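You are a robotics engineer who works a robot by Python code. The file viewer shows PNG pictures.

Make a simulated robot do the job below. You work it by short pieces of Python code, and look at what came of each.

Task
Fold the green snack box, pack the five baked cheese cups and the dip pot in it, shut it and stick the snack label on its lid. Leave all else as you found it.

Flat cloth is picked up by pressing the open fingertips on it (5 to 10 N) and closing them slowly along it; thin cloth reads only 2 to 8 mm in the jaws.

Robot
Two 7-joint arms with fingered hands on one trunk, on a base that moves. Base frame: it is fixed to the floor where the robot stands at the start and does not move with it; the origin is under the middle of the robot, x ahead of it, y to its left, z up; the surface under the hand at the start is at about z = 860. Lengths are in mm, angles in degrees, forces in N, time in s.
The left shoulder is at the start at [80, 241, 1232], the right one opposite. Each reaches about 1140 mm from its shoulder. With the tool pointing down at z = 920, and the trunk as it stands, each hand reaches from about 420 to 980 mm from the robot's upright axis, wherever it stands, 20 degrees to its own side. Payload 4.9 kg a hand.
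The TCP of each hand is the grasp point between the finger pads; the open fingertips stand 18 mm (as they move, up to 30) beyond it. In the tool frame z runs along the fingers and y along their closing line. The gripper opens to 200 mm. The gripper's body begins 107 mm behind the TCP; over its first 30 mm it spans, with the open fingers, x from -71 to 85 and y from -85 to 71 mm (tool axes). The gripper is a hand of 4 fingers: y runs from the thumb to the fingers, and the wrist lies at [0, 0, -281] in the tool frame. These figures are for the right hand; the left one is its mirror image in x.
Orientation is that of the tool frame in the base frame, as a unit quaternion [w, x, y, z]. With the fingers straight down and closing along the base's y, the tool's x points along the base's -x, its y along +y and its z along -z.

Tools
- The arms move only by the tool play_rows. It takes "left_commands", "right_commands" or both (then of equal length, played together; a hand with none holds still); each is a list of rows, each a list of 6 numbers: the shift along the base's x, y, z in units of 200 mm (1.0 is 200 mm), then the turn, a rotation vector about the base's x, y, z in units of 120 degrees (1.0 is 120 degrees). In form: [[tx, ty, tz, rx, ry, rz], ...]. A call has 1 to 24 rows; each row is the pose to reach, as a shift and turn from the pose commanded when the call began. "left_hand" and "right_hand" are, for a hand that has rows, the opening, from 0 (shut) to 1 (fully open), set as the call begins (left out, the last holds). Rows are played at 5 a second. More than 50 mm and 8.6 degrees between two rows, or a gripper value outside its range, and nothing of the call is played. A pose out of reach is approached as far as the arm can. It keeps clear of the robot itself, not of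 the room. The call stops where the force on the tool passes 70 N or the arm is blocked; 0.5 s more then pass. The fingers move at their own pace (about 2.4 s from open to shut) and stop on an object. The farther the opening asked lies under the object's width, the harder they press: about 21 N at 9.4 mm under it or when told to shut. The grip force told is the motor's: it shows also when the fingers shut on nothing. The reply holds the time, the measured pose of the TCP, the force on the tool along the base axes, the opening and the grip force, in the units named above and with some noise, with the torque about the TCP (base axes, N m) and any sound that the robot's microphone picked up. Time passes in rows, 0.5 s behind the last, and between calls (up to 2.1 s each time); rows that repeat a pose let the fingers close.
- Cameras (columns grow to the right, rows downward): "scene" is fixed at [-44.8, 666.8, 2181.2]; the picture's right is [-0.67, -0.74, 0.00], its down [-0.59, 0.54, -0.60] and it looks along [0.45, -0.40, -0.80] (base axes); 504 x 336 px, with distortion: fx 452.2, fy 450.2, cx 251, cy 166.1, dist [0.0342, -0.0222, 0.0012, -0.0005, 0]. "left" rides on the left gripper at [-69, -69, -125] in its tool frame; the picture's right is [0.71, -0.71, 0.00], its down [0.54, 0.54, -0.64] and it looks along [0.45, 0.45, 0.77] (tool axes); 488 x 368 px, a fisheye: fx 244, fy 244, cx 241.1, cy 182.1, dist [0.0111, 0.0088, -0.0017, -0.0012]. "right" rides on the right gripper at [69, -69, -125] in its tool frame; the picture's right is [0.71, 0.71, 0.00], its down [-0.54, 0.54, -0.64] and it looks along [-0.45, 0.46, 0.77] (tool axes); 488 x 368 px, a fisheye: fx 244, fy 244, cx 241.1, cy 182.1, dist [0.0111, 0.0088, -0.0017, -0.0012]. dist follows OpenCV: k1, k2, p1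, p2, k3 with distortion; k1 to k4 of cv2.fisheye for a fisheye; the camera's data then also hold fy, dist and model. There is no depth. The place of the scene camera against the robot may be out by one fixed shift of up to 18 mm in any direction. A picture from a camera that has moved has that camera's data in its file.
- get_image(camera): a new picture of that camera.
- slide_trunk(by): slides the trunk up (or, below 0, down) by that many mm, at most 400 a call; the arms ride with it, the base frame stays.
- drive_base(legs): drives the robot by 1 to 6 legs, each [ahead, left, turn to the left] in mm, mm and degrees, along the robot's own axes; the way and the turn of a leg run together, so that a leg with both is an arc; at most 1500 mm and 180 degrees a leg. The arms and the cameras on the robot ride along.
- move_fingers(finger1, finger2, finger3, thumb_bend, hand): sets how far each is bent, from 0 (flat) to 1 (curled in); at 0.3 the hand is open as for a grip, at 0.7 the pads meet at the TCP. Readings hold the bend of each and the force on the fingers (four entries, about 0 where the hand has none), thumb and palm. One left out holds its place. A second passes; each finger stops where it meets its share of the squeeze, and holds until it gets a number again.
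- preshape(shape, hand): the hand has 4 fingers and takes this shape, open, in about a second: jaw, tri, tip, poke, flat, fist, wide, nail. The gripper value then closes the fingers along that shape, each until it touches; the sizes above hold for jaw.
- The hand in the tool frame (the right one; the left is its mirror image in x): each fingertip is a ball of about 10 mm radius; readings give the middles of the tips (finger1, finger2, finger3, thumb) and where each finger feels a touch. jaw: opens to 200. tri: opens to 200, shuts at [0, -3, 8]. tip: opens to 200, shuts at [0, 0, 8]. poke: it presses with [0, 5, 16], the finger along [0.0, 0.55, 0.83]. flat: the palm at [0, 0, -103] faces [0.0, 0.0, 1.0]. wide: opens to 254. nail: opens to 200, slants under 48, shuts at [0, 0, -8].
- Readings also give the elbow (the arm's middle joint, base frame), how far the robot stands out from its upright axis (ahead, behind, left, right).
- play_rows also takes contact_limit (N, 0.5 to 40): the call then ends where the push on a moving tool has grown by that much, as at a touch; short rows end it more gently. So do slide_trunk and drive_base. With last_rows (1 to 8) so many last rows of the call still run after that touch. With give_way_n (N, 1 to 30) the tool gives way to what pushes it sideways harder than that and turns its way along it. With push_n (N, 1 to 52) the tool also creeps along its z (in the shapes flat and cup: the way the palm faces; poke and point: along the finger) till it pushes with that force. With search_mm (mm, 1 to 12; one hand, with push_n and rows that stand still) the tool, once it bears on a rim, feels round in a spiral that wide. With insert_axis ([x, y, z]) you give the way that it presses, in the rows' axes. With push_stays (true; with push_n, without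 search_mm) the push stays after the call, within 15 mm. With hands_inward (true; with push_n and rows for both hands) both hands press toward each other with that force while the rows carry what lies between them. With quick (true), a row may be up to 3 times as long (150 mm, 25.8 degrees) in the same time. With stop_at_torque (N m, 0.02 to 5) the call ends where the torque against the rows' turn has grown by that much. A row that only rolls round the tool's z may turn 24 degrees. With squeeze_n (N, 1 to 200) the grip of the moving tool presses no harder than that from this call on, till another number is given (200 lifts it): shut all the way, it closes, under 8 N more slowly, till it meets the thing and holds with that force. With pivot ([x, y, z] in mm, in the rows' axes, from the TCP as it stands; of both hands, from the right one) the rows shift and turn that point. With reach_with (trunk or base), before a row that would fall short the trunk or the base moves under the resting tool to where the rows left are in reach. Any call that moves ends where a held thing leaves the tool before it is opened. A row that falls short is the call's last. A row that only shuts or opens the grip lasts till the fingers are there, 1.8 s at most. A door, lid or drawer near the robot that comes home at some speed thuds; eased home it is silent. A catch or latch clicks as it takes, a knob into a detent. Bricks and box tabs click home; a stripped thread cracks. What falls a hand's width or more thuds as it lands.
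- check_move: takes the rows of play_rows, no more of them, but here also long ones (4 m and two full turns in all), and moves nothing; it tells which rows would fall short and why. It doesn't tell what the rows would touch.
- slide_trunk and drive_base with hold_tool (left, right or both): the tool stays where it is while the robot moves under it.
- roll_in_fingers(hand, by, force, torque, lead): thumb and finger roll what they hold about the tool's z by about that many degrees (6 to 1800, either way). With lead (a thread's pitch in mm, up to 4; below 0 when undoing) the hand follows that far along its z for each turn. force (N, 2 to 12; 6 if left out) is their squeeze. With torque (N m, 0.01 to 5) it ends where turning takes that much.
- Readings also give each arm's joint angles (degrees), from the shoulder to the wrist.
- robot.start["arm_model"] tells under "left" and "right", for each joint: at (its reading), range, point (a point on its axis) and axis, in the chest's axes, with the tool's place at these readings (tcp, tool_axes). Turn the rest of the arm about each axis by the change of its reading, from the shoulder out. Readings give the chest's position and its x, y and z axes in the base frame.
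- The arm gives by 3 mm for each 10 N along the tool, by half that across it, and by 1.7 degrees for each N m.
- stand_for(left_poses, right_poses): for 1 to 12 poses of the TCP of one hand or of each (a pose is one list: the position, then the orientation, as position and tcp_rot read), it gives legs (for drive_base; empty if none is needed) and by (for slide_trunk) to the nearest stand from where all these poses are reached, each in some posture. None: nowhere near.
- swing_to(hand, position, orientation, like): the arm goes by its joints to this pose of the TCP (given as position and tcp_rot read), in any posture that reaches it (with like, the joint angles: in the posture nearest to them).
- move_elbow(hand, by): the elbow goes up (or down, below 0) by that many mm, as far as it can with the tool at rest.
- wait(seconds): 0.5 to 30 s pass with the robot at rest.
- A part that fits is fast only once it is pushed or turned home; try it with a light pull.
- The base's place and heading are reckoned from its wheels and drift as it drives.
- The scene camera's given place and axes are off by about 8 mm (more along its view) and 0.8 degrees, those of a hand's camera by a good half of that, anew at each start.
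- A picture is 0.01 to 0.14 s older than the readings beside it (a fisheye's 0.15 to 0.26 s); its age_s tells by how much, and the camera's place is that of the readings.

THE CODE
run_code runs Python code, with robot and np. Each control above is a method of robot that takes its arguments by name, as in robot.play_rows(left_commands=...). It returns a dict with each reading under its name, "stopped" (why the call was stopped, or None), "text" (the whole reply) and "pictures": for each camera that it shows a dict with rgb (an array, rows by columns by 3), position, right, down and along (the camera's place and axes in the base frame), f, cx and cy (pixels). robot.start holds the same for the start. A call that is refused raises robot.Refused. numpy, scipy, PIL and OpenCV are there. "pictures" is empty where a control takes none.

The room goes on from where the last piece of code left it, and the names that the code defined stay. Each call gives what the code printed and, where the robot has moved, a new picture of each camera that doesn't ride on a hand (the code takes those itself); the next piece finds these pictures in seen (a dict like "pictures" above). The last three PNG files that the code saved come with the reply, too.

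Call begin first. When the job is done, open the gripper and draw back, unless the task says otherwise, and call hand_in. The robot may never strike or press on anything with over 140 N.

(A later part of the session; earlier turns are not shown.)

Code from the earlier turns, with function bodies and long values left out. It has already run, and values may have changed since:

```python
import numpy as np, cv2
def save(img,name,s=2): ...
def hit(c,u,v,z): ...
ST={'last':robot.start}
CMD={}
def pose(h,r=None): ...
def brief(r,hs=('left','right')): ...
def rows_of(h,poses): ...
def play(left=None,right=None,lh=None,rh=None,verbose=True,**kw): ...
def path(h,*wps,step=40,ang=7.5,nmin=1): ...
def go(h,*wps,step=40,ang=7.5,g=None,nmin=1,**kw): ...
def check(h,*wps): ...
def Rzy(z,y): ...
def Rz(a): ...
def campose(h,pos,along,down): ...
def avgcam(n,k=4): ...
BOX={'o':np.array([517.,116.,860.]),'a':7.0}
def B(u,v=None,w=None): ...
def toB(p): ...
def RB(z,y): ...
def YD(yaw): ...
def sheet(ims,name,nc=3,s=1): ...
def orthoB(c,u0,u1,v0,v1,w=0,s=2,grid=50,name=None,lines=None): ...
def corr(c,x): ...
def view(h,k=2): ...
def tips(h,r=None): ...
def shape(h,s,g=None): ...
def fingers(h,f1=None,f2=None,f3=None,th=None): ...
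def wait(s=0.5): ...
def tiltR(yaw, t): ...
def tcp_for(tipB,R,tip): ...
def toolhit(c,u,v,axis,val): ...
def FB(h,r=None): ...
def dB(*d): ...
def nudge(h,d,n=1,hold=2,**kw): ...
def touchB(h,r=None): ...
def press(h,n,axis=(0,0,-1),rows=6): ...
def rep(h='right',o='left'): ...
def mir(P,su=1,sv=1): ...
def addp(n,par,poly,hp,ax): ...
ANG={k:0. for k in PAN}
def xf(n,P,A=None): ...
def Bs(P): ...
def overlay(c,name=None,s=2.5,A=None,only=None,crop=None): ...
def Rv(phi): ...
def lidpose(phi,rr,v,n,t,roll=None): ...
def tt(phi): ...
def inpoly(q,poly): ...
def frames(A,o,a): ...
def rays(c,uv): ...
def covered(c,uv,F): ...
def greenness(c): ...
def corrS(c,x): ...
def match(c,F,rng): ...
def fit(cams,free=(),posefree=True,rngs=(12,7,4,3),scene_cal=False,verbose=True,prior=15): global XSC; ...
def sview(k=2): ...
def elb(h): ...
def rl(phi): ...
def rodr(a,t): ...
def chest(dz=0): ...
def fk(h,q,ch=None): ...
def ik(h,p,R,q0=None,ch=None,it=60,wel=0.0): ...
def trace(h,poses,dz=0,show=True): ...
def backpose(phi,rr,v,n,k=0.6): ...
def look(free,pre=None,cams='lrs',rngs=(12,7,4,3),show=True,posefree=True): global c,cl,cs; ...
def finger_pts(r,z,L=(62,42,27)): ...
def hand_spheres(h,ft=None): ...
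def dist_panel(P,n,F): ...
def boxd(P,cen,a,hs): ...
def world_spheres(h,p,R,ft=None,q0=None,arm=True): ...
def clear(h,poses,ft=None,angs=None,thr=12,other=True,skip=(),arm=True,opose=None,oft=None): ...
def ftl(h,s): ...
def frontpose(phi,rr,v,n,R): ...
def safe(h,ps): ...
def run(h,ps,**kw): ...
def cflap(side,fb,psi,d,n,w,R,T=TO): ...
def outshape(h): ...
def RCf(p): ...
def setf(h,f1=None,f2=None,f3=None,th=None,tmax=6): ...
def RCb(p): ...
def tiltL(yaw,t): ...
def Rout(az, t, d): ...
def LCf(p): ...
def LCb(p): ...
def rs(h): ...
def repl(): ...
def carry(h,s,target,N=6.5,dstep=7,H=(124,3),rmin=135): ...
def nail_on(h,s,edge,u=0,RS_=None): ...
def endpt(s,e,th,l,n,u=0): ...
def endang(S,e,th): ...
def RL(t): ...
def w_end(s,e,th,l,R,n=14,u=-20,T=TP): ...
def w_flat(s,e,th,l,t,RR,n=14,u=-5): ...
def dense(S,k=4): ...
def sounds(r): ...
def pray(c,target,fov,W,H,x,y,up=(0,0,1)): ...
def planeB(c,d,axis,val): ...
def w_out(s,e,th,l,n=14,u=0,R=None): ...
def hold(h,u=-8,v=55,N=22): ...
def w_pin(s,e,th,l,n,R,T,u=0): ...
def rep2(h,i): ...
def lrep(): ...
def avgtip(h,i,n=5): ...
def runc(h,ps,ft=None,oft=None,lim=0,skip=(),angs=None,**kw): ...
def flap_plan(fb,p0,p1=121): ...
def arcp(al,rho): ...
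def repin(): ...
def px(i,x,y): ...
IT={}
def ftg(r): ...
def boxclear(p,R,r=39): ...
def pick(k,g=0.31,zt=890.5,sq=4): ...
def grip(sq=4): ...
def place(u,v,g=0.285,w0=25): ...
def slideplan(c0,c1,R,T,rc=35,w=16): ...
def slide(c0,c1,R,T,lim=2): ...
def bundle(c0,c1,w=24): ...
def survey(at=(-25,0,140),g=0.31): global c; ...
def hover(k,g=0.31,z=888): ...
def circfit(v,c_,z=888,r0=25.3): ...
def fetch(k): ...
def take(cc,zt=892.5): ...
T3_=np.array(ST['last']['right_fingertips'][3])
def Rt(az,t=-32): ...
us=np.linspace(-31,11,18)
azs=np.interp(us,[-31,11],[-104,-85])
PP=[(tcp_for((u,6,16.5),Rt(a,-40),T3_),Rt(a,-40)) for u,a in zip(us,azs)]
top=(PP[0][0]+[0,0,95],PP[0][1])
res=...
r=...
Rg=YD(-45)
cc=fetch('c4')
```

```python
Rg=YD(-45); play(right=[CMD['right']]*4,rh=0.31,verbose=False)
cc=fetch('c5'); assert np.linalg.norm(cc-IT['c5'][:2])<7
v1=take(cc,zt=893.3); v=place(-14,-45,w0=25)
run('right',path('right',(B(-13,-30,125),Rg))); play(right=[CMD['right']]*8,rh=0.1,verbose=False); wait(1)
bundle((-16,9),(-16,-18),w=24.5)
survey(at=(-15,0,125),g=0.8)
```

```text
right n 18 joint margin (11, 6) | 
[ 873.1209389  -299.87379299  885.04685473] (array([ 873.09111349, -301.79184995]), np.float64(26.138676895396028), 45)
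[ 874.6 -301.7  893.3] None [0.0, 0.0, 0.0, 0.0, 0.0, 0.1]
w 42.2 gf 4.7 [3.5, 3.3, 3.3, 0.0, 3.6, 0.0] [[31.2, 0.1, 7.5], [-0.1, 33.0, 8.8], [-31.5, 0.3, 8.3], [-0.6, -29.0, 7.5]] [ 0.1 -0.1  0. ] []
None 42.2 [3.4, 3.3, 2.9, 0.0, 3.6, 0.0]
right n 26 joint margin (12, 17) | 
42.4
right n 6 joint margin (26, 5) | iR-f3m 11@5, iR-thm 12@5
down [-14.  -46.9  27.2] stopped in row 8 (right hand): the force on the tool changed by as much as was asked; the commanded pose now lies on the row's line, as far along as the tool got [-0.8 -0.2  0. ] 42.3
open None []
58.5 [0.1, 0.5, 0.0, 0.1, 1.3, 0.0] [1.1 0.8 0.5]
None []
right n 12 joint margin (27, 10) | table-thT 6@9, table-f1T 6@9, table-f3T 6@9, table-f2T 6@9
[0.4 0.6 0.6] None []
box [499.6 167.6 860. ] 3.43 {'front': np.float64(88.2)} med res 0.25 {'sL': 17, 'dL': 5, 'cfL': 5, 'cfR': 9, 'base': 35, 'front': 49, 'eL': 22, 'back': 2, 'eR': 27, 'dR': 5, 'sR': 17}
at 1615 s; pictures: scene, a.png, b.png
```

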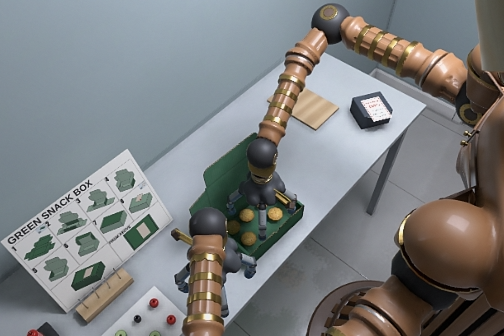

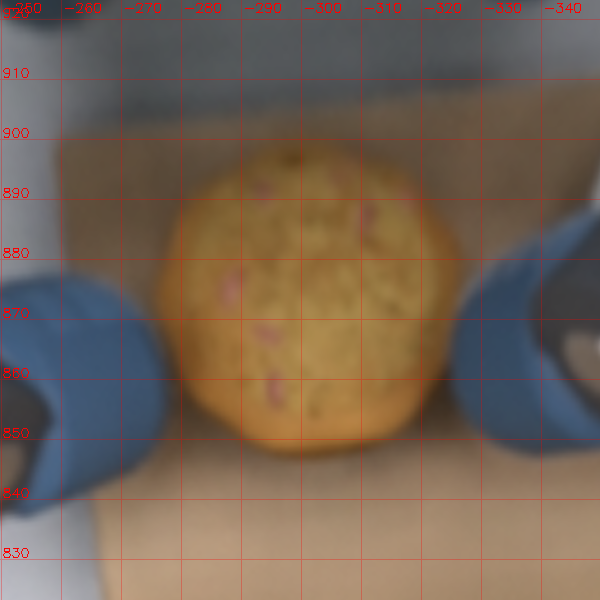

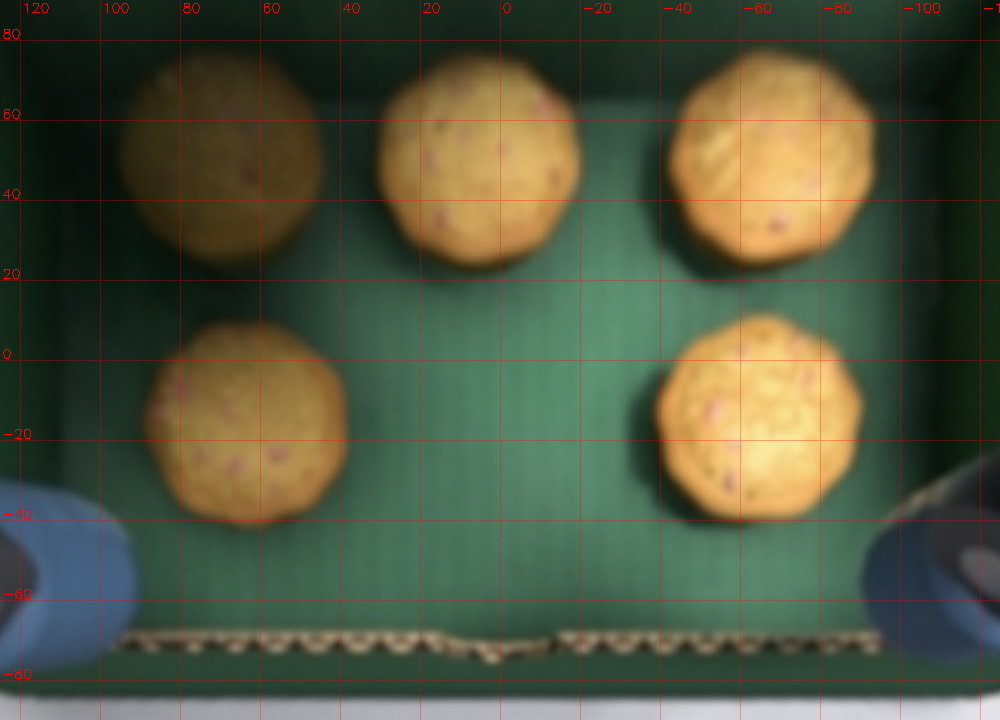

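```python
Rg=YD(-45); play(right=[CMD['right']]*5,rh=0.35,verbose=False)
ps=path('right',(B(-15,-260,140),Rg),(np.array([IT['pot'][0],IT['pot'][1],1000.]),Rg)); runc('right',ps)
v=hover('pot',g=0.35,z=894.5)
run('right',path('right',(np.array([IT['pot'][0]-45,IT['pot'][1],935.]),Rg))); v2=view('right',3); save(v2['rgb'],'b.png',2)
```

```text
right n 19 joint margin (11, 6) |
at 1628 s; pictures: scene, a.png, b.png
```

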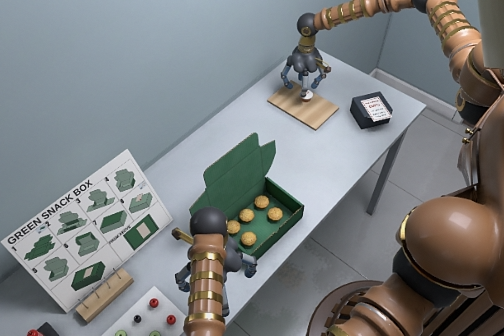

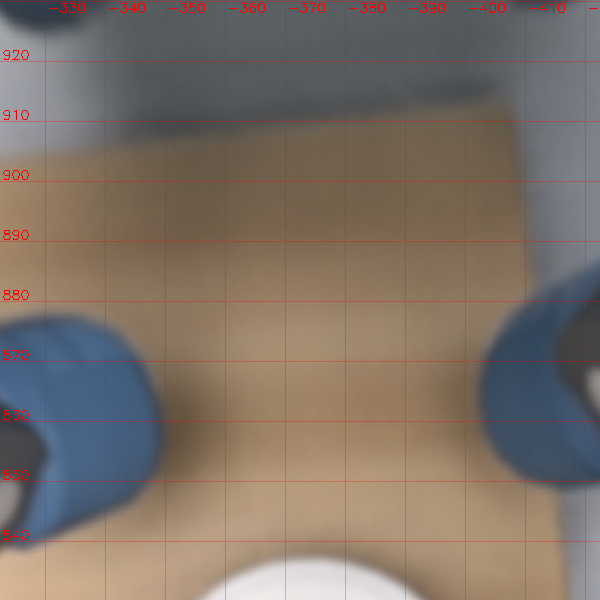

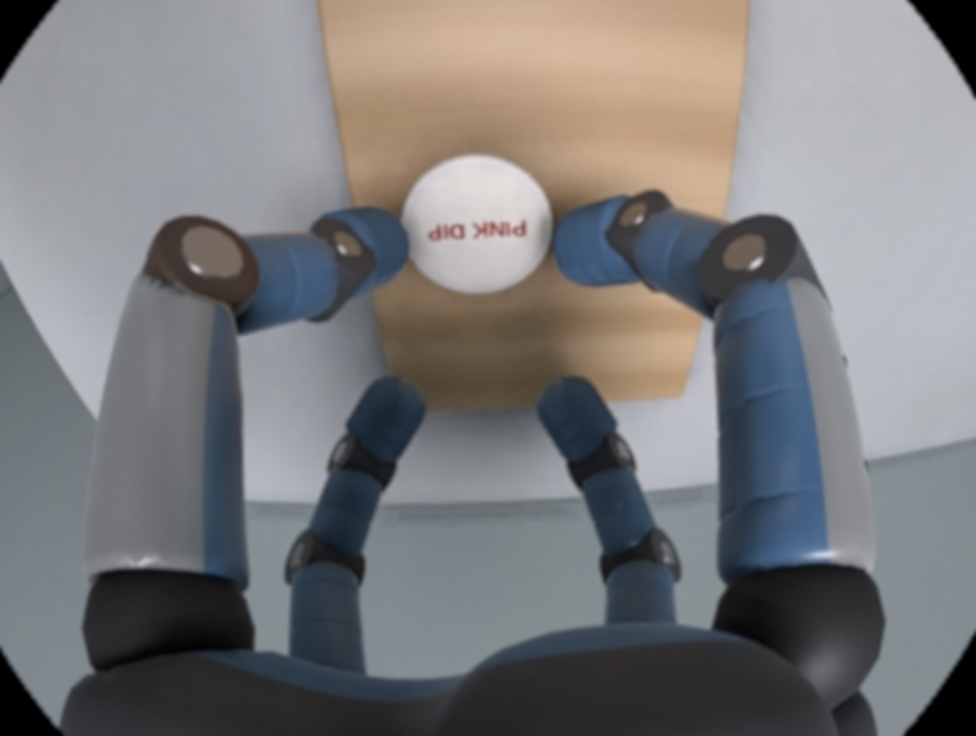

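```python
print(pose('right')[0],v2['position'],v['position'],v1['position'])
for t in ST['log'][-5:]:
    print([l for l in t.split('\n') if l.startswith(('time','right_position','right_wrist_force','right_finger forces','right_touch','heard','stopped'))])
print(hit(v2,238,112,894.5))
sheet([v1['rgb'],v['rgb']],'a.png',2,s=1.7); cs=sview(); save(cs['rgb'][40:150,240:400],'b.png',6)
```

```text
[ 834.2 -370.4  937.3] [ 735.8965411  -376.60985997 1058.40191983] [ 783.48034965 -381.19852343 1056.99728478] [ 774.99410823 -307.20444895 1046.40243666]
['time: 1614.0', 'right_position: [489.3, 166.3, 983.7]', 'right_wrist_force: [0.5, 0.0, 0.5]', 'right_finger forces: [0.0, 0.0, 0.0, 0.0, 0.0, 0.0]']
['time: 1617.7', 'right_position: [489.3, 166.4, 983.7]', 'right_wrist_force: [0.7, 0.1, -0.6]', 'right_finger forces: [0.1, 0.0, 0.0, 0.0, 0.0, 0.0]']
['time: 1622.6', 'right_position: [879.3, -372.9, 1000.2]', 'right_wrist_force: [-0.2, 0.5, 0.1]', 'right_finger forces: [0.1, 0.1, 0.0, 0.1, 0.0, 0.2]']
['time: 1623.8', 'right_position: [879.8, -373.0, 933.9]', 'right_wrist_force: [-0.7, -0.5, -0.8]', 'right_finger forces: [0.0, 0.0, 0.0, 0.0, 0.1, 0.1]']
['time: 1627.4', 'right_position: [834.6, -370.7, 936.9]', 'right_wrist_force: [-0.3, 0.3, 0.8]', 'right_finger forces: [0.1, 0.0, 0.0, 0.0, 0.0, 0.0]']
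[ 808.45300316 -374.35874703  894.5       ]
at 1628 s; pictures: a.png, b.png
```

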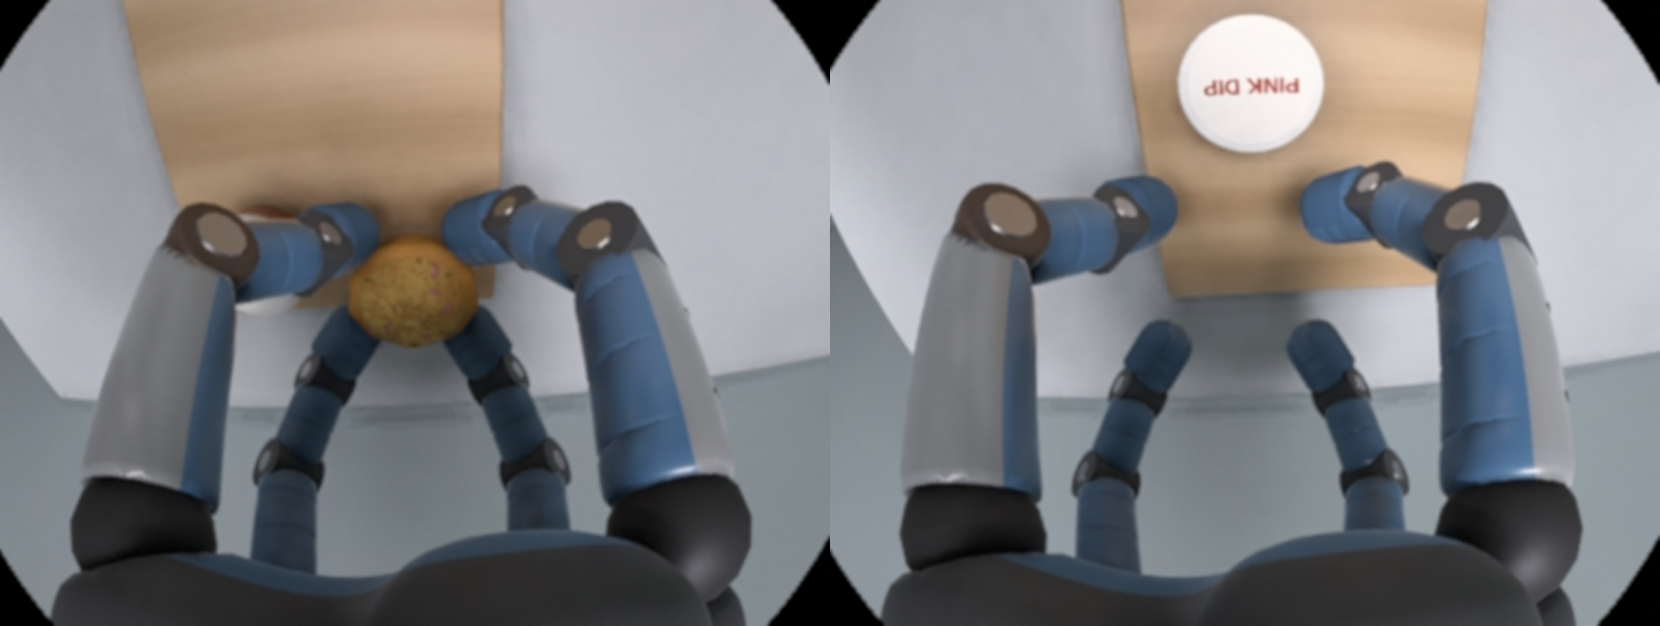

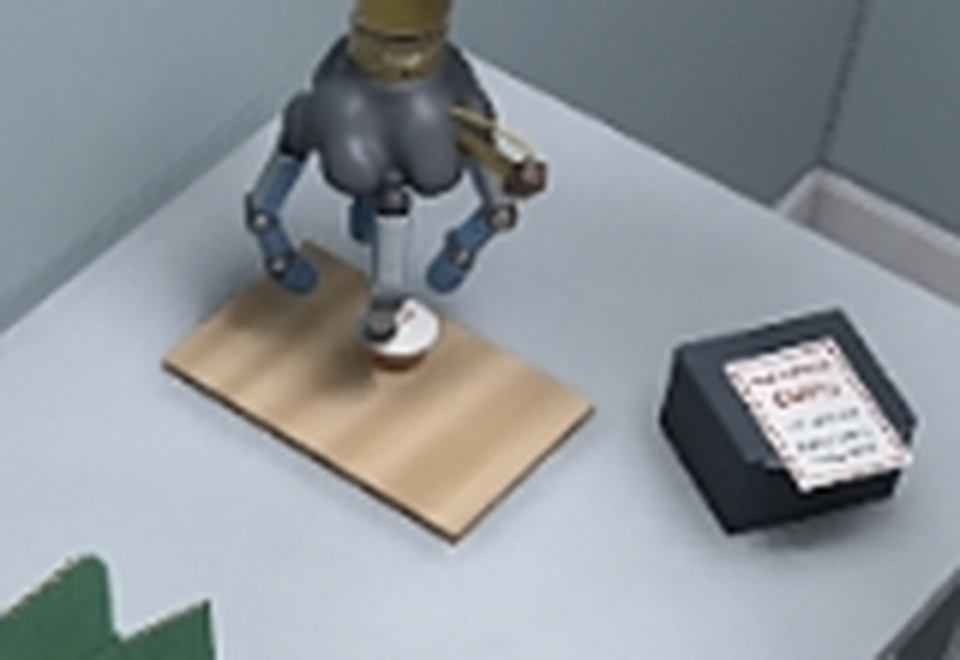

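```python
IT['pot']=np.array([809,-374.4,894.5])
v=hover('pot',g=0.35,z=894.5)
```

```text
at 1632 s; pictures: scene, a.png
```

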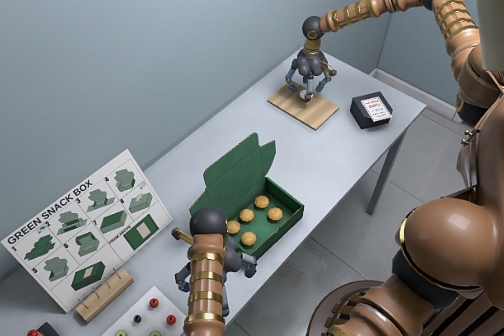

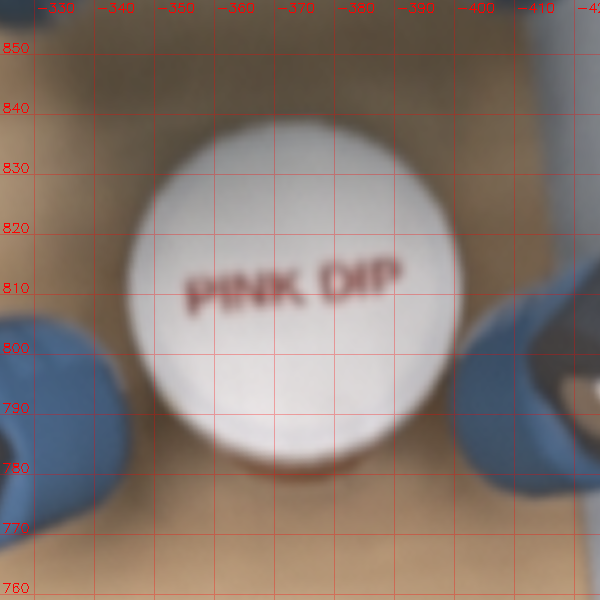

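```python
v1=take(np.array([810,-373.5]),zt=893.5); save(v1['rgb'],'a.png',1.6)
run('right',path('right',(B(-10,0,130),Rg))); c=view('right',3); fit([c],['front']); overlay(c,'b.png',s=2);
```

```text
[ 810. -374.  893.] None [0.0, 0.0, 0.0, 0.0, 0.0, 0.0]
w 42.9 gf 3.8 [3.9, 4.6, 2.5, 0.1, 4.7, 0.1] [[34.7, -0.2, 8.7], [-0.1, 32.9, 8.9], [-30.1, 0.7, 7.5], [0.2, -30.1, 9.5]] [-0.   0.1 -0.2] []
None 41.7 [3.8, 5.1, 2.2, 0.0, 5.1, 0.1]
right n 25 joint margin (12, 16) | 
42.7
box [501.3 168.1 860. ] 3.52 {'front': np.float64(88.4)} med res 0.24 {'sL': 8, 'cfL': 9, 'cfR': 9, 'base': 35, 'front': 53, 'eL': 19, 'back': 2, 'eR': 17, 'sR': 8}
at 1650 s; pictures: scene, a.png, b.png
```

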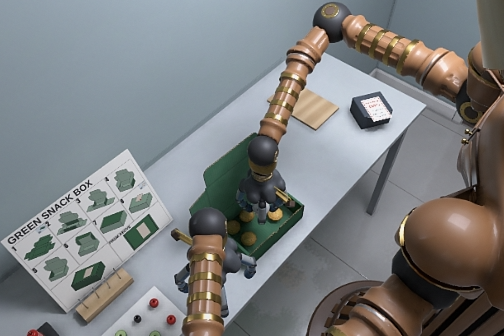

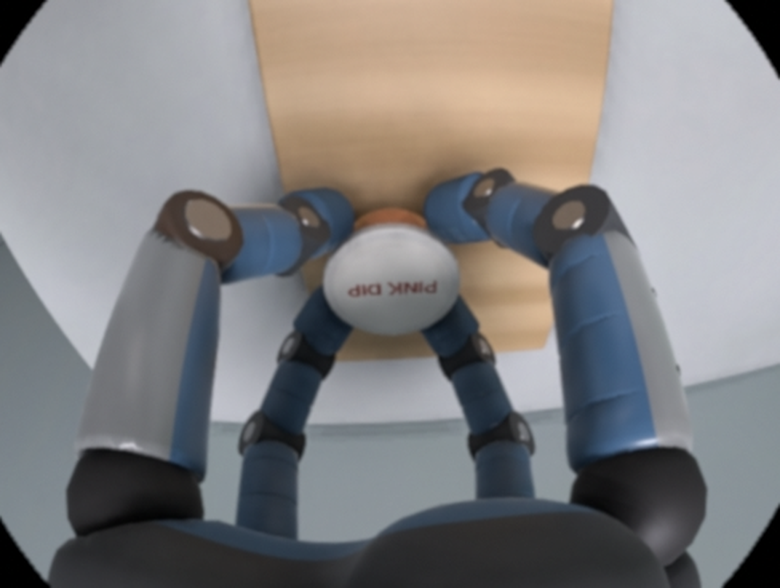

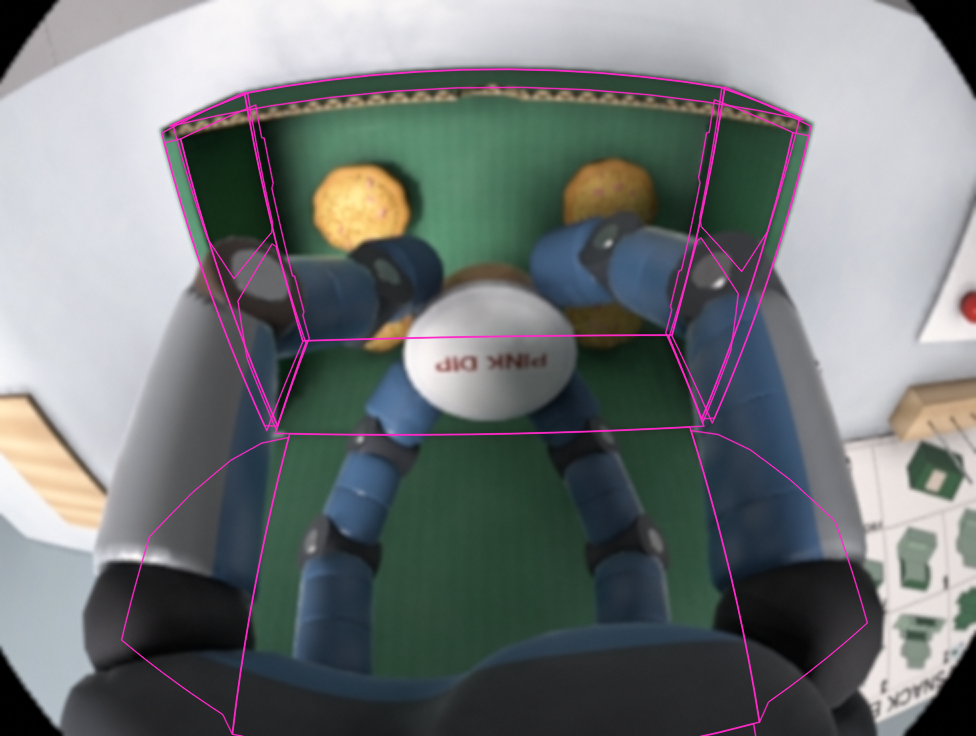

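```python
h='right'; u,v_=-9,-2
runc(h,path(h,(B(u,v_,125),Rg),(B(u,v_,45),Rg),step=20),lim=1); rs(h)
r=go(h,(B(u,v_,23),Rg),step=1.5,contact_limit=2.2,verbose=False)
print('down',toB(pose(h)[0]).round(1),r['stopped'],FB(h).round(1),r['right_grip_width'])
assert toB(pose(h)[0])[2]<27
r=play(right=[CMD[h]]*8,rh=0.315,verbose=False); r=wait(.5); print(r['right_grip_width'],r['right_finger forces'],FB(h).round(1),sounds(r))
p,R=CMD[h]; r=go(h,(p+[0,0,55],R),step=5,verbose=False); print(r['stopped'],sounds(r))
survey(at=(-15,0,125),g=0.8); save(c['rgb'],'a.png',2)
```

```text
right n 5 joint margin (29, 4) | 
down [-11.1  -1.8  23.1] None [-0.2  0.  -1.2] 42.7
64.1 [0.0, 0.0, 0.1, 0.0, 0.0, 0.0] [0. 0. 0.] []
None []
box [500.5 168.2 860. ] 3.4 {'front': np.float64(87.9)} med res 0.25 {'sL': 17, 'dL': 5, 'cfL': 3, 'cfR': 7, 'base': 35, 'front': 45, 'eL': 21, 'dR': 6, 'eR': 24, 'sR': 17}
at 1665 s; pictures: scene, b.png, a.png
```

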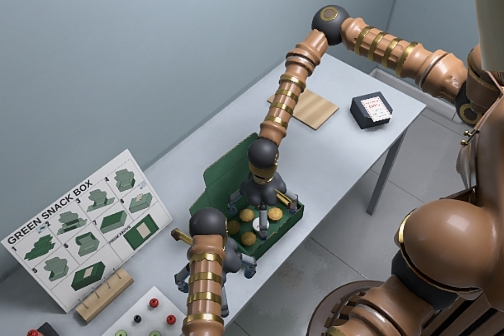

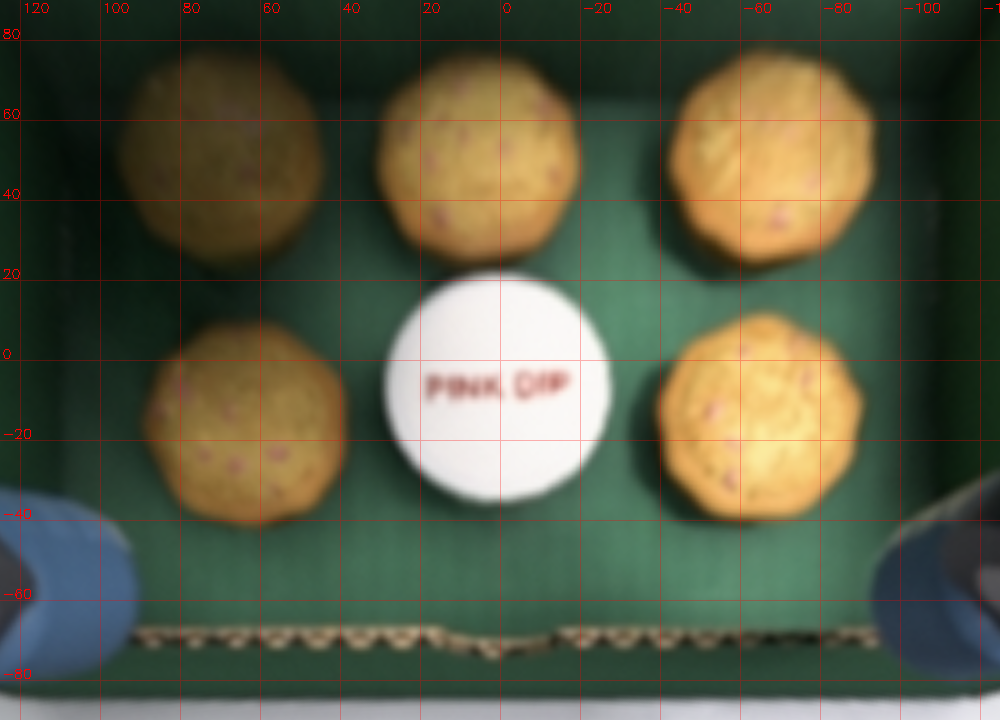

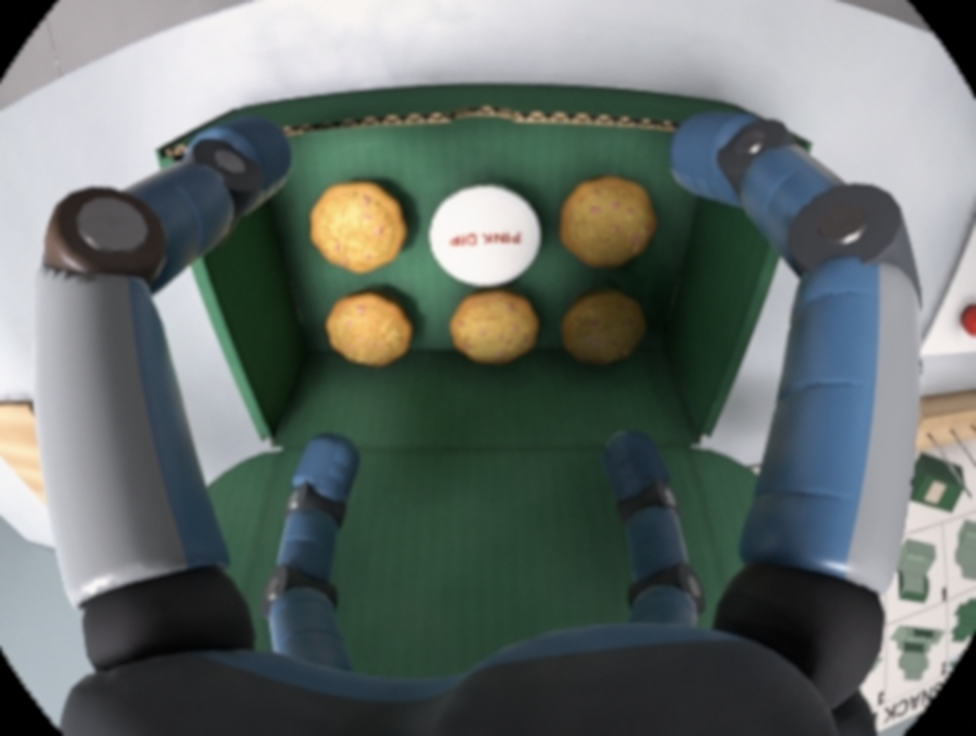

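```python
ps=path('right',(B(-30,-250,190),YD(0))); runc('right',ps)
play(right=[CMD['right']]*8,rh=0.12,squeeze_n=200,verbose=False); setf('right',0.65,0.3,0.65,0.65); setf('right',0.65,0.3,0.65,0.65)
play(left=[CMD['left']]*8,lh=0.2,verbose=False)
ANG.update(front=89.5,back=86,lid=-3)
ps=path('left',(B(-110,150,200),YD(110)),(B(-82,25,140),YD(135))); runc('left',ps)
look(['back','lid','dR','dL','tuck'],cams='lr')
def onpanel(n,x,y,off,A):
    P=xf(n,[[x,y,0],[x,y,1]],A); nn=P[1]-P[0]; return P[0]-nn*off
def dustplan(s,phis,Rf,T,d=50,sl=70,off=13):
    key='dR' if s<0 else 'dL'; P=[];AA=[]
    for f in phis:
        A=dict(ANG); A[key]=f; A['lid']=ANG['lid']+np.interp(f,[0,20,45,70,90,120],[0,12,14,10,6,1])
        R=Rf(f); P.append((tcp_for(onpanel('d'+key[1],159.5+sl,s*(112+d),off,A),R,T),R)); AA.append({key:max(f,0),'lid':A['lid']})
    return P,AA
T2=np.array(ST['last']['right_fingertips'][1])
P,AA=dustplan(-1,np.arange(-10,116,5.),lambda f:Rout(np.interp(f,[0,60,120],[105,95,80]),10,(0,1,0)),T2)
clear('right',P,ft=ST['last']['right_fingertips'],angs=AA,opose=(B(-82,25,58),YD(135)),oft=ftl('left',ftg(15)))
print([toB(p+R.apply(T2)).round(0) for p,R in P[::4]])
```

```text
right n 7 joint margin (8, 6) | 
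right tips [[22.0, -0.0, 8.0], [0.0, 109.0, 8.0], [-21.0, -0.0, 8.0], [0.0, -22.0, 8.0]]
right tips [[22.0, -0.0, 8.0], [0.0, 109.0, 8.0], [-21.0, -0.0, 8.0], [0.0, -22.0, 8.0]]
left n 11 joint margin (13, 5) | 
box [501.5 169.  860. ] 4.38 {'back': np.float64(84.6), 'lid': np.float64(1.2), 'dR': np.float64(-2.9), 'dL': np.float64(0.9), 'tuck': np.float64(1.7)} med res 0.47 {'sL': 10, 'dL': 4, 'cfR': 12, 'base': 47, 'front': 74, 'eL': 23, 'cbL': 2, 'back': 12, 'eR': 49, 'sR': 14, 'cbR': 10, 'dR': 29}
right n 26 joint margin (17, 22) | dR-f2T -0@6, dR-f2d 1@2, dR-f2m 2@2
[array([ 115., -159.,  148.]), array([  91., -163.,  150.]), array([  65., -162.,  147.]), array([  48., -154.,  145.]), array([  39., -141.,  145.]), array([  37., -125.,  149.]), array([  39., -107.,  151.])]
at 1684 s; pictures: scene, a.png, b.png
```

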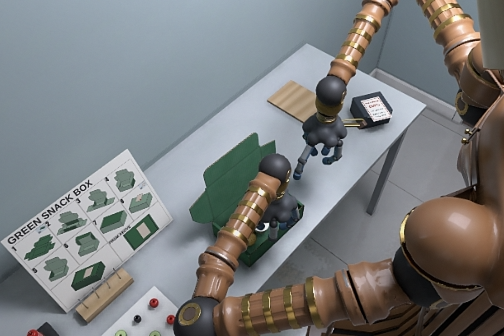

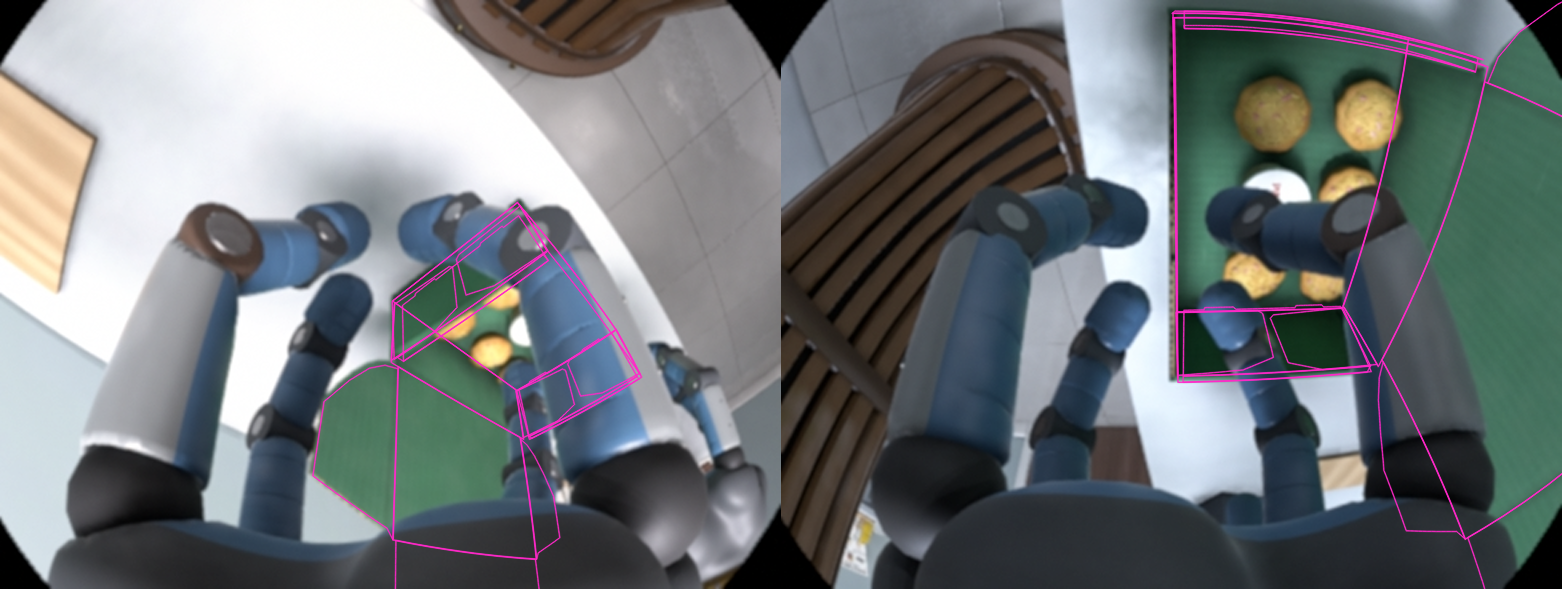

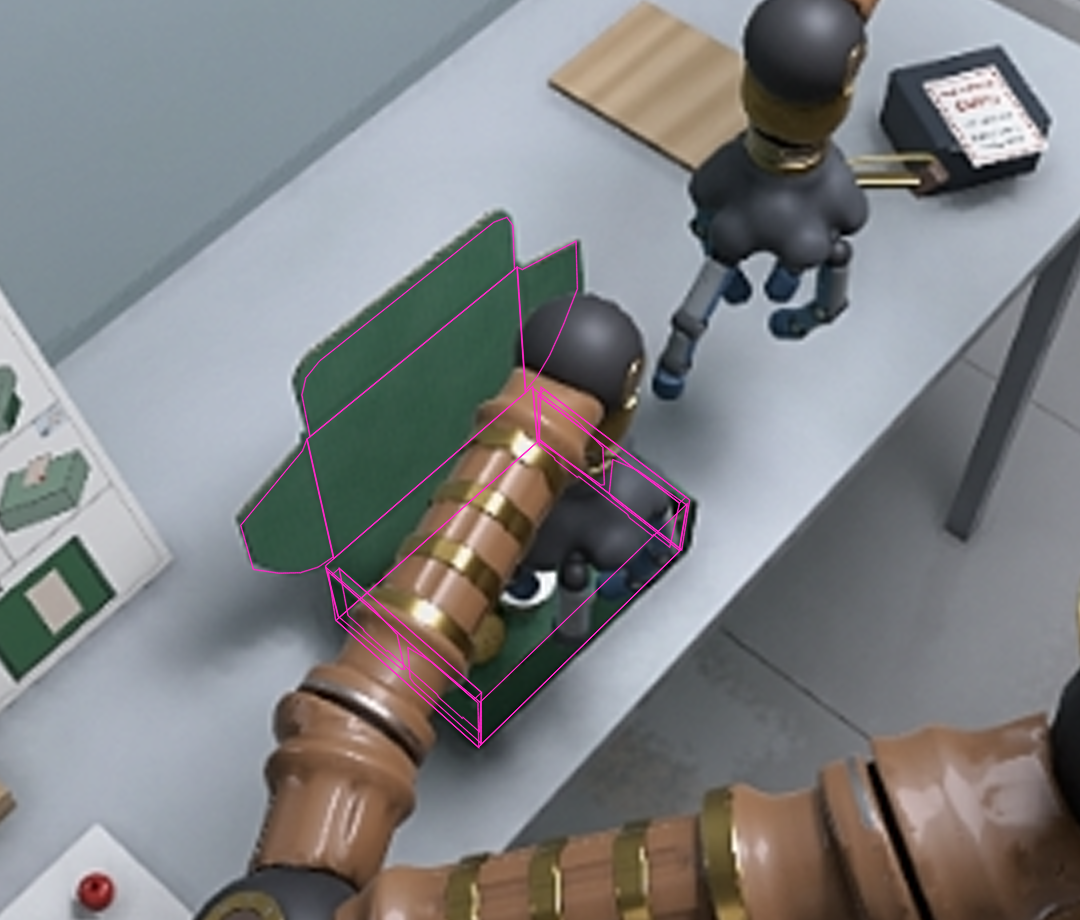

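```python
BOX['a']=3.8; BOX['o']=np.array([501,168.4,860.]); ANG.update(back=85.5,lid=-1,dR=-2)
print(elb('left'))
def pinchfront(h,v,R):
    r=go(h,(B(-81.5,v,105),R),verbose=False); rs(h)
    r=go(h,(B(-81.5,v,60),R),step=5,contact_limit=2.5,verbose=False); print(r['stopped'])
    assert toB(pose(h)[0])[2]<66
    r=play(**{h:[CMD[h]]*10,('lh' if h=='left' else 'rh'):0},squeeze_n=25,verbose=False); wait(1)
    print(touchB(h),FB(h).round(1),ST['last'][h+'_finger forces'])
    for k in range(5):
        nudge(h,(0,0,-1),hold=2)
        if FB(h)[2]>8: break
    print('held',FB(h).round(1))
pinchfront('left',25,YD(135))
P,AA=dustplan(-1,np.arange(-12,116,5.),lambda f:Rout(np.interp(f,[0,60,120],[105,95,80]),10,(0,1,0)),T2)
p0,R0=P[0]
ps=path('right',(p0+dB(-30,-75,20),R0),(p0+dB(12,-60,0),R0),(p0+dB(8,0,0),R0),step=20)
runc('right',ps,lim=5)
for k in range(0,len(P),5):
    seg=P[k:k+5]; r=run('right',seg+[seg[-1]]*2); print(AA[k+len(seg)-1]['dR'],end=' '); rep2('right',1)
    if np.linalg.norm(FB('right'))>6 or r['stopped']: break
c=view('right'); cl=view('left'); A={**ANG,**AA[-1]}; sheet([overlay(c,s=1.6,A=A),overlay(cl,s=1.6,A=A)],'a.png',2)
```

```text
[-240.  410.  415.]
None
[array([-86.1,  31.6,  53. ]), array([-87.2,  19.6,  54.9]), array([-79.9,  20.6,  55.3]), array([-79.7,  31.7,  53.9])] [ 0.2 -0.4 -0.1] [19.8, 17.5, 18.9, 0.0, 19.1, 0.0]
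held [0.  1.2 6.6]
right n 16 joint margin (10, 0) | 
8.0 [  92.1 -165.4  149.7] F [ 0.5  0.2 -0.3] touch None | other [-0.   1.4  6.5] None []
33.0 [  64.5 -161.5  149.7] F [ 2.  -1.7  0.7] touch [  57.2 -152.8  142.9] | other [-1.2  1.8  7.5] None []
58.0 [  41.7 -149.9  146. ] F [ 2.5 -2.8 -0.3] touch [  34.4 -140.7  139.9] | other [-2.4  2.2  7.2] None []
83.0 [  38.4 -136.6  145.3] F [ 0.2 -2.2  0.2] touch [  33.6 -126.2  138.9] | other [-0.9  1.6  7.1] None []
108.0 [  44.2 -107.9  154.8] F [ 0.1 -2.4 -0.4] touch [ 52.6 -99.7 148.3] | other [0.3 1.5 7. ] None []
113.0 [  42.8 -103.6  154.3] F [-0.6 -1.5  0.1] touch [ 51.3 -95.3 147.9] | other [0.7 1.1 6.6] None []
at 1714 s; pictures: scene, a.png
```

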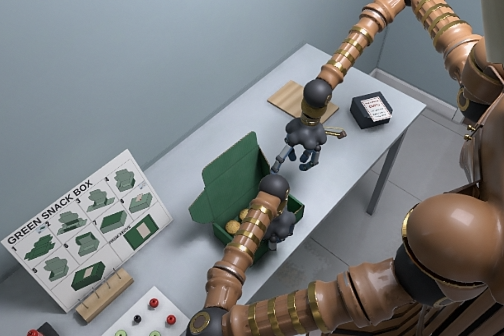

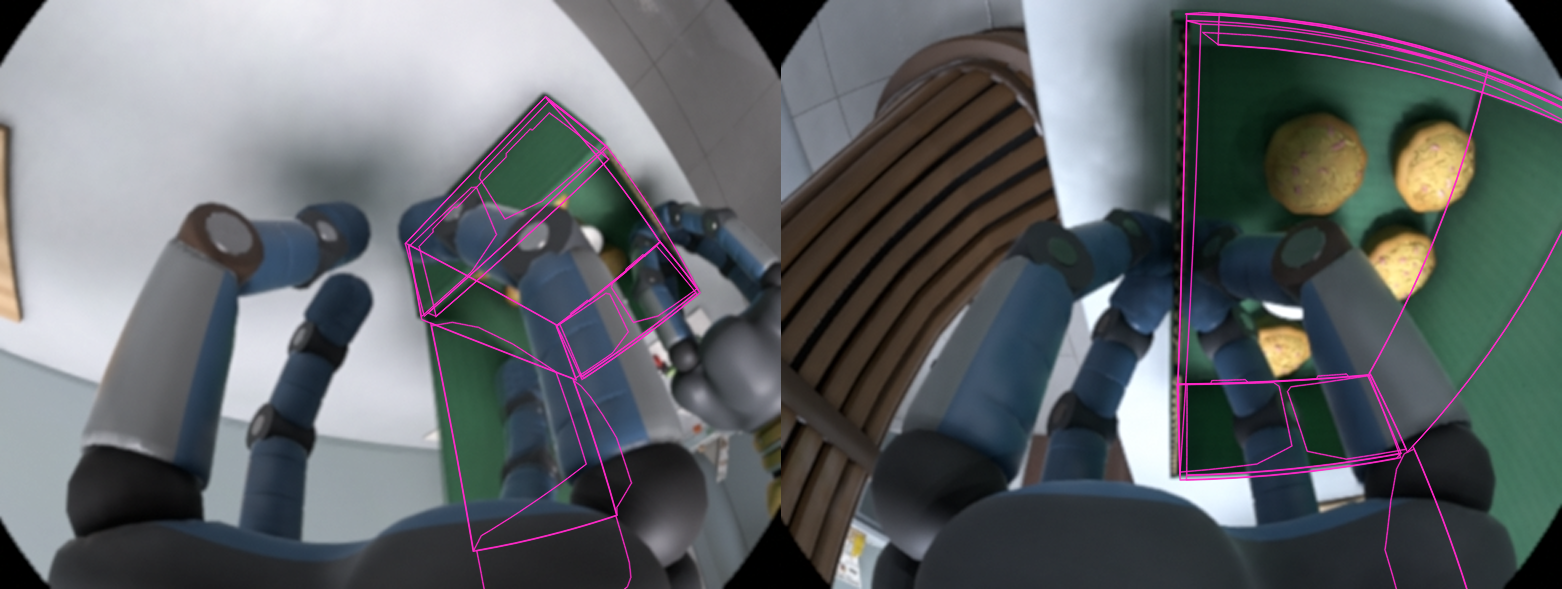

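```python
p,R=CMD['right']
for k in range(7):
    nudge('right',(0,-6,0),n=2,hold=1); rep2('right',1)
p,R=CMD['right']; ps=path('right',(p+dB(0,-30,0),R),(B(-20,-260,200),YD(20))); run('right',ps)
look(['lid','dR','back'],pre={'dR':80,'lid':2})
```

```text
[  37.7 -114.   152.9] F [-1.7 -1.4 -0.1] touch [  44.9 -105.7  146.5] | other [0.9 1.5 7.5] None []
[  41.  -118.5  152.5] F [-0.4 -0.5 -0.6] touch [  41.5 -110.2  145.9] | other [0.8 0.6 6.7] None []
[  43.5 -123.8  152.5] F [-0.2  0.4  0. ] touch [  40.2 -114.   144.8] | other [0.4 0.6 6.6] None []
[  44.5 -129.1  153.4] F [ 0.7 -0.  -0.3] touch None | other [0.4 1.5 6.9] None []
[  38.4 -134.5  153.4] F [-0.9 -0.6 -1. ] touch None | other [-0.4  0.3  7. ] None []
[  39.5 -140.   153.4] F [0.3 0.2 0.4] touch None | other [0.5 1.5 6.3] None []
[  37.9 -146.9  154.6] F [0.  0.6 0.4] touch None | other [-0.4  1.5  6.2] None []
box [501.8 168.7 860. ] 3.98 {'lid': np.float64(-1.2), 'dR': np.float64(79.5), 'back': np.float64(87.1)} med res 0.75 {'sL': 21, 'cfR': 20, 'base': 58, 'front': 72, 'eL': 49, 'eR': 53, 'sR': 18, 'dL': 43, 'cbR': 2, 'tuck': 49, 'lid': 27, 'back': 13, 'dR': 46, 'cbL': 19}
at 1724 s; pictures: scene, a.png, b.png
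```

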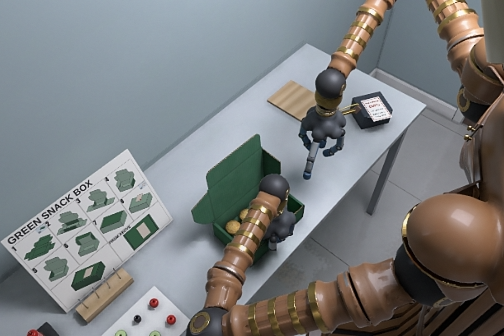

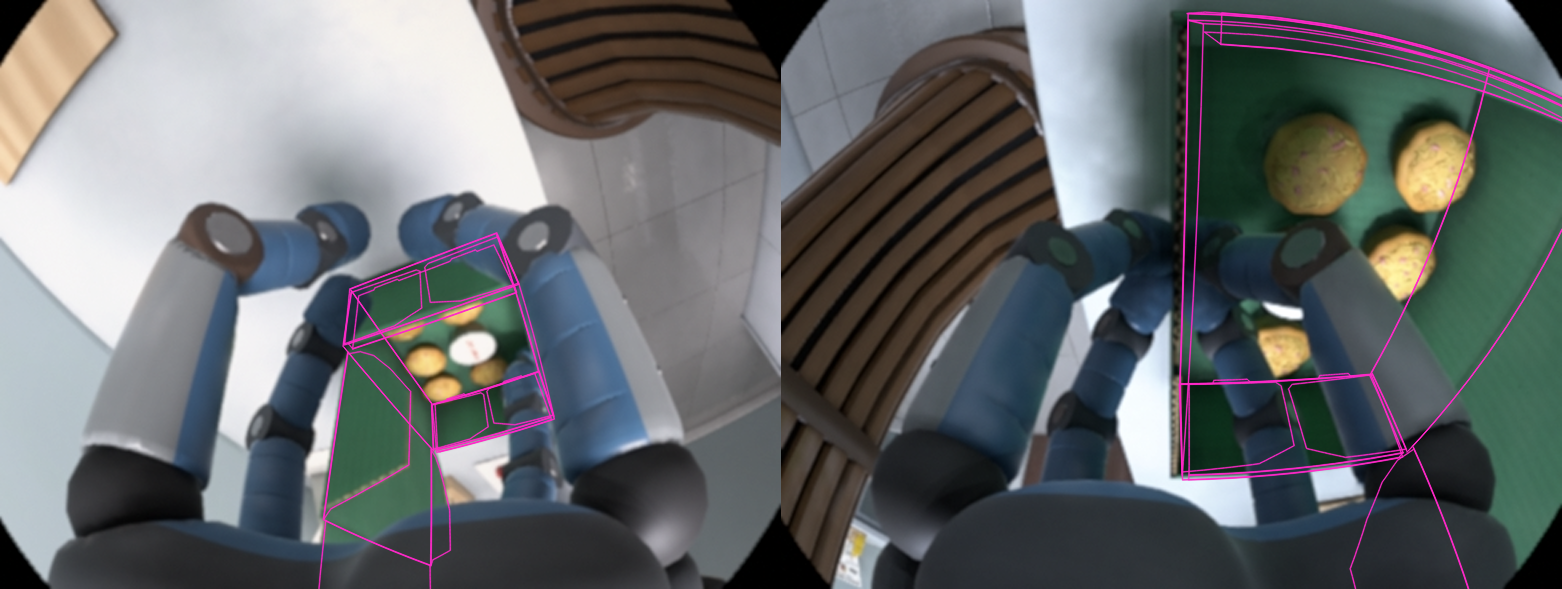

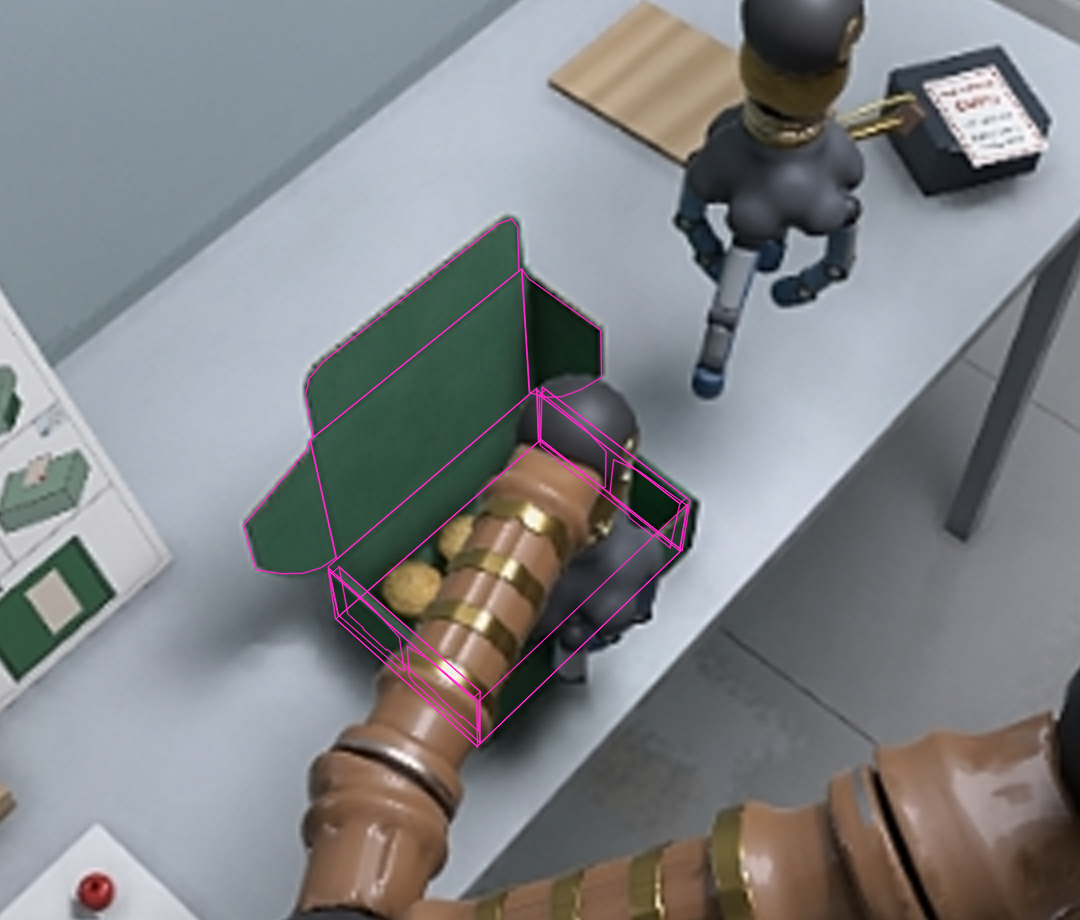

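```python
ANG.update(back=85.5,lid=0)
Rf=lambda f:Rout(np.interp(f,[0,60,120],[105,95,80]),10,(0,1,0))
P,AA=dustplan(-1,np.arange(70,122,3.),Rf,T2); p0,R0=P[0]
runc('right',path('right',(p0+dB(0,-25,0),R0),step=25),lim=5)
r=run('right',P+[P[-1]]*3); rep2('right',1)
for k in range(5):
    nudge('right',(0,-6,0),n=2,hold=1); rep2('right',1)
p,R=CMD['right']; ps=path('right',(p+dB(0,-40,0),R),(B(-60,-215,215),YD(-20))); run('right',ps)
look(['lid','dR'],pre={'dR':86,'lid':1},cams='rs')
```

```text
right n 4 joint margin (12, 0) | 
[ 44.1 -95.9 155.4] F [-0.7 -1.5 -0.4] touch [ 51.8 -87.2 149.1] | other [-0.7  0.5  7.8] None []
[  45.  -101.8  156. ] F [-1.  -0.1  0. ] touch [ 53.1 -92.7 149.6] | other [-0.6  0.4  7.7] None []
[  47.6 -109.   155.8] F [-1.1 -0.7  0. ] touch [  56.  -101.1  149.4] | other [-1.4  1.   9.2] None []
[  46.8 -113.6  154.7] F [-0.2 -1.7  0.8] touch [  54.7 -107.3  148.4] | other [-0.5  0.6  8. ] None []
[  39.6 -121.3  154. ] F [-0.2  0.2  0.6] touch [  35.7 -111.1  148.3] | other [-1.  -0.2  8.6] None []
[  40.7 -127.5  153. ] F [0.5 0.1 0.1] touch [  35.4 -116.7  147.1] | other [-1.2 -0.   8.1] None []
box [500.  165.2 860. ] 3.84 {'lid': np.float64(-1.8), 'dR': np.float64(90.7)} med res 0.54 {'sL': 4, 'cfL': 10, 'cbR': 10, 'cfR': 11, 'tuck': 48, 'front': 62, 'base': 60, 'eL': 32, 'lid': 26, 'back': 20, 'eR': 45, 'dR': 45, 'dL': 30, 'cbL': 17, 'sR': 8}
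at 1738 s; pictures: scene, a.png, b.png
```

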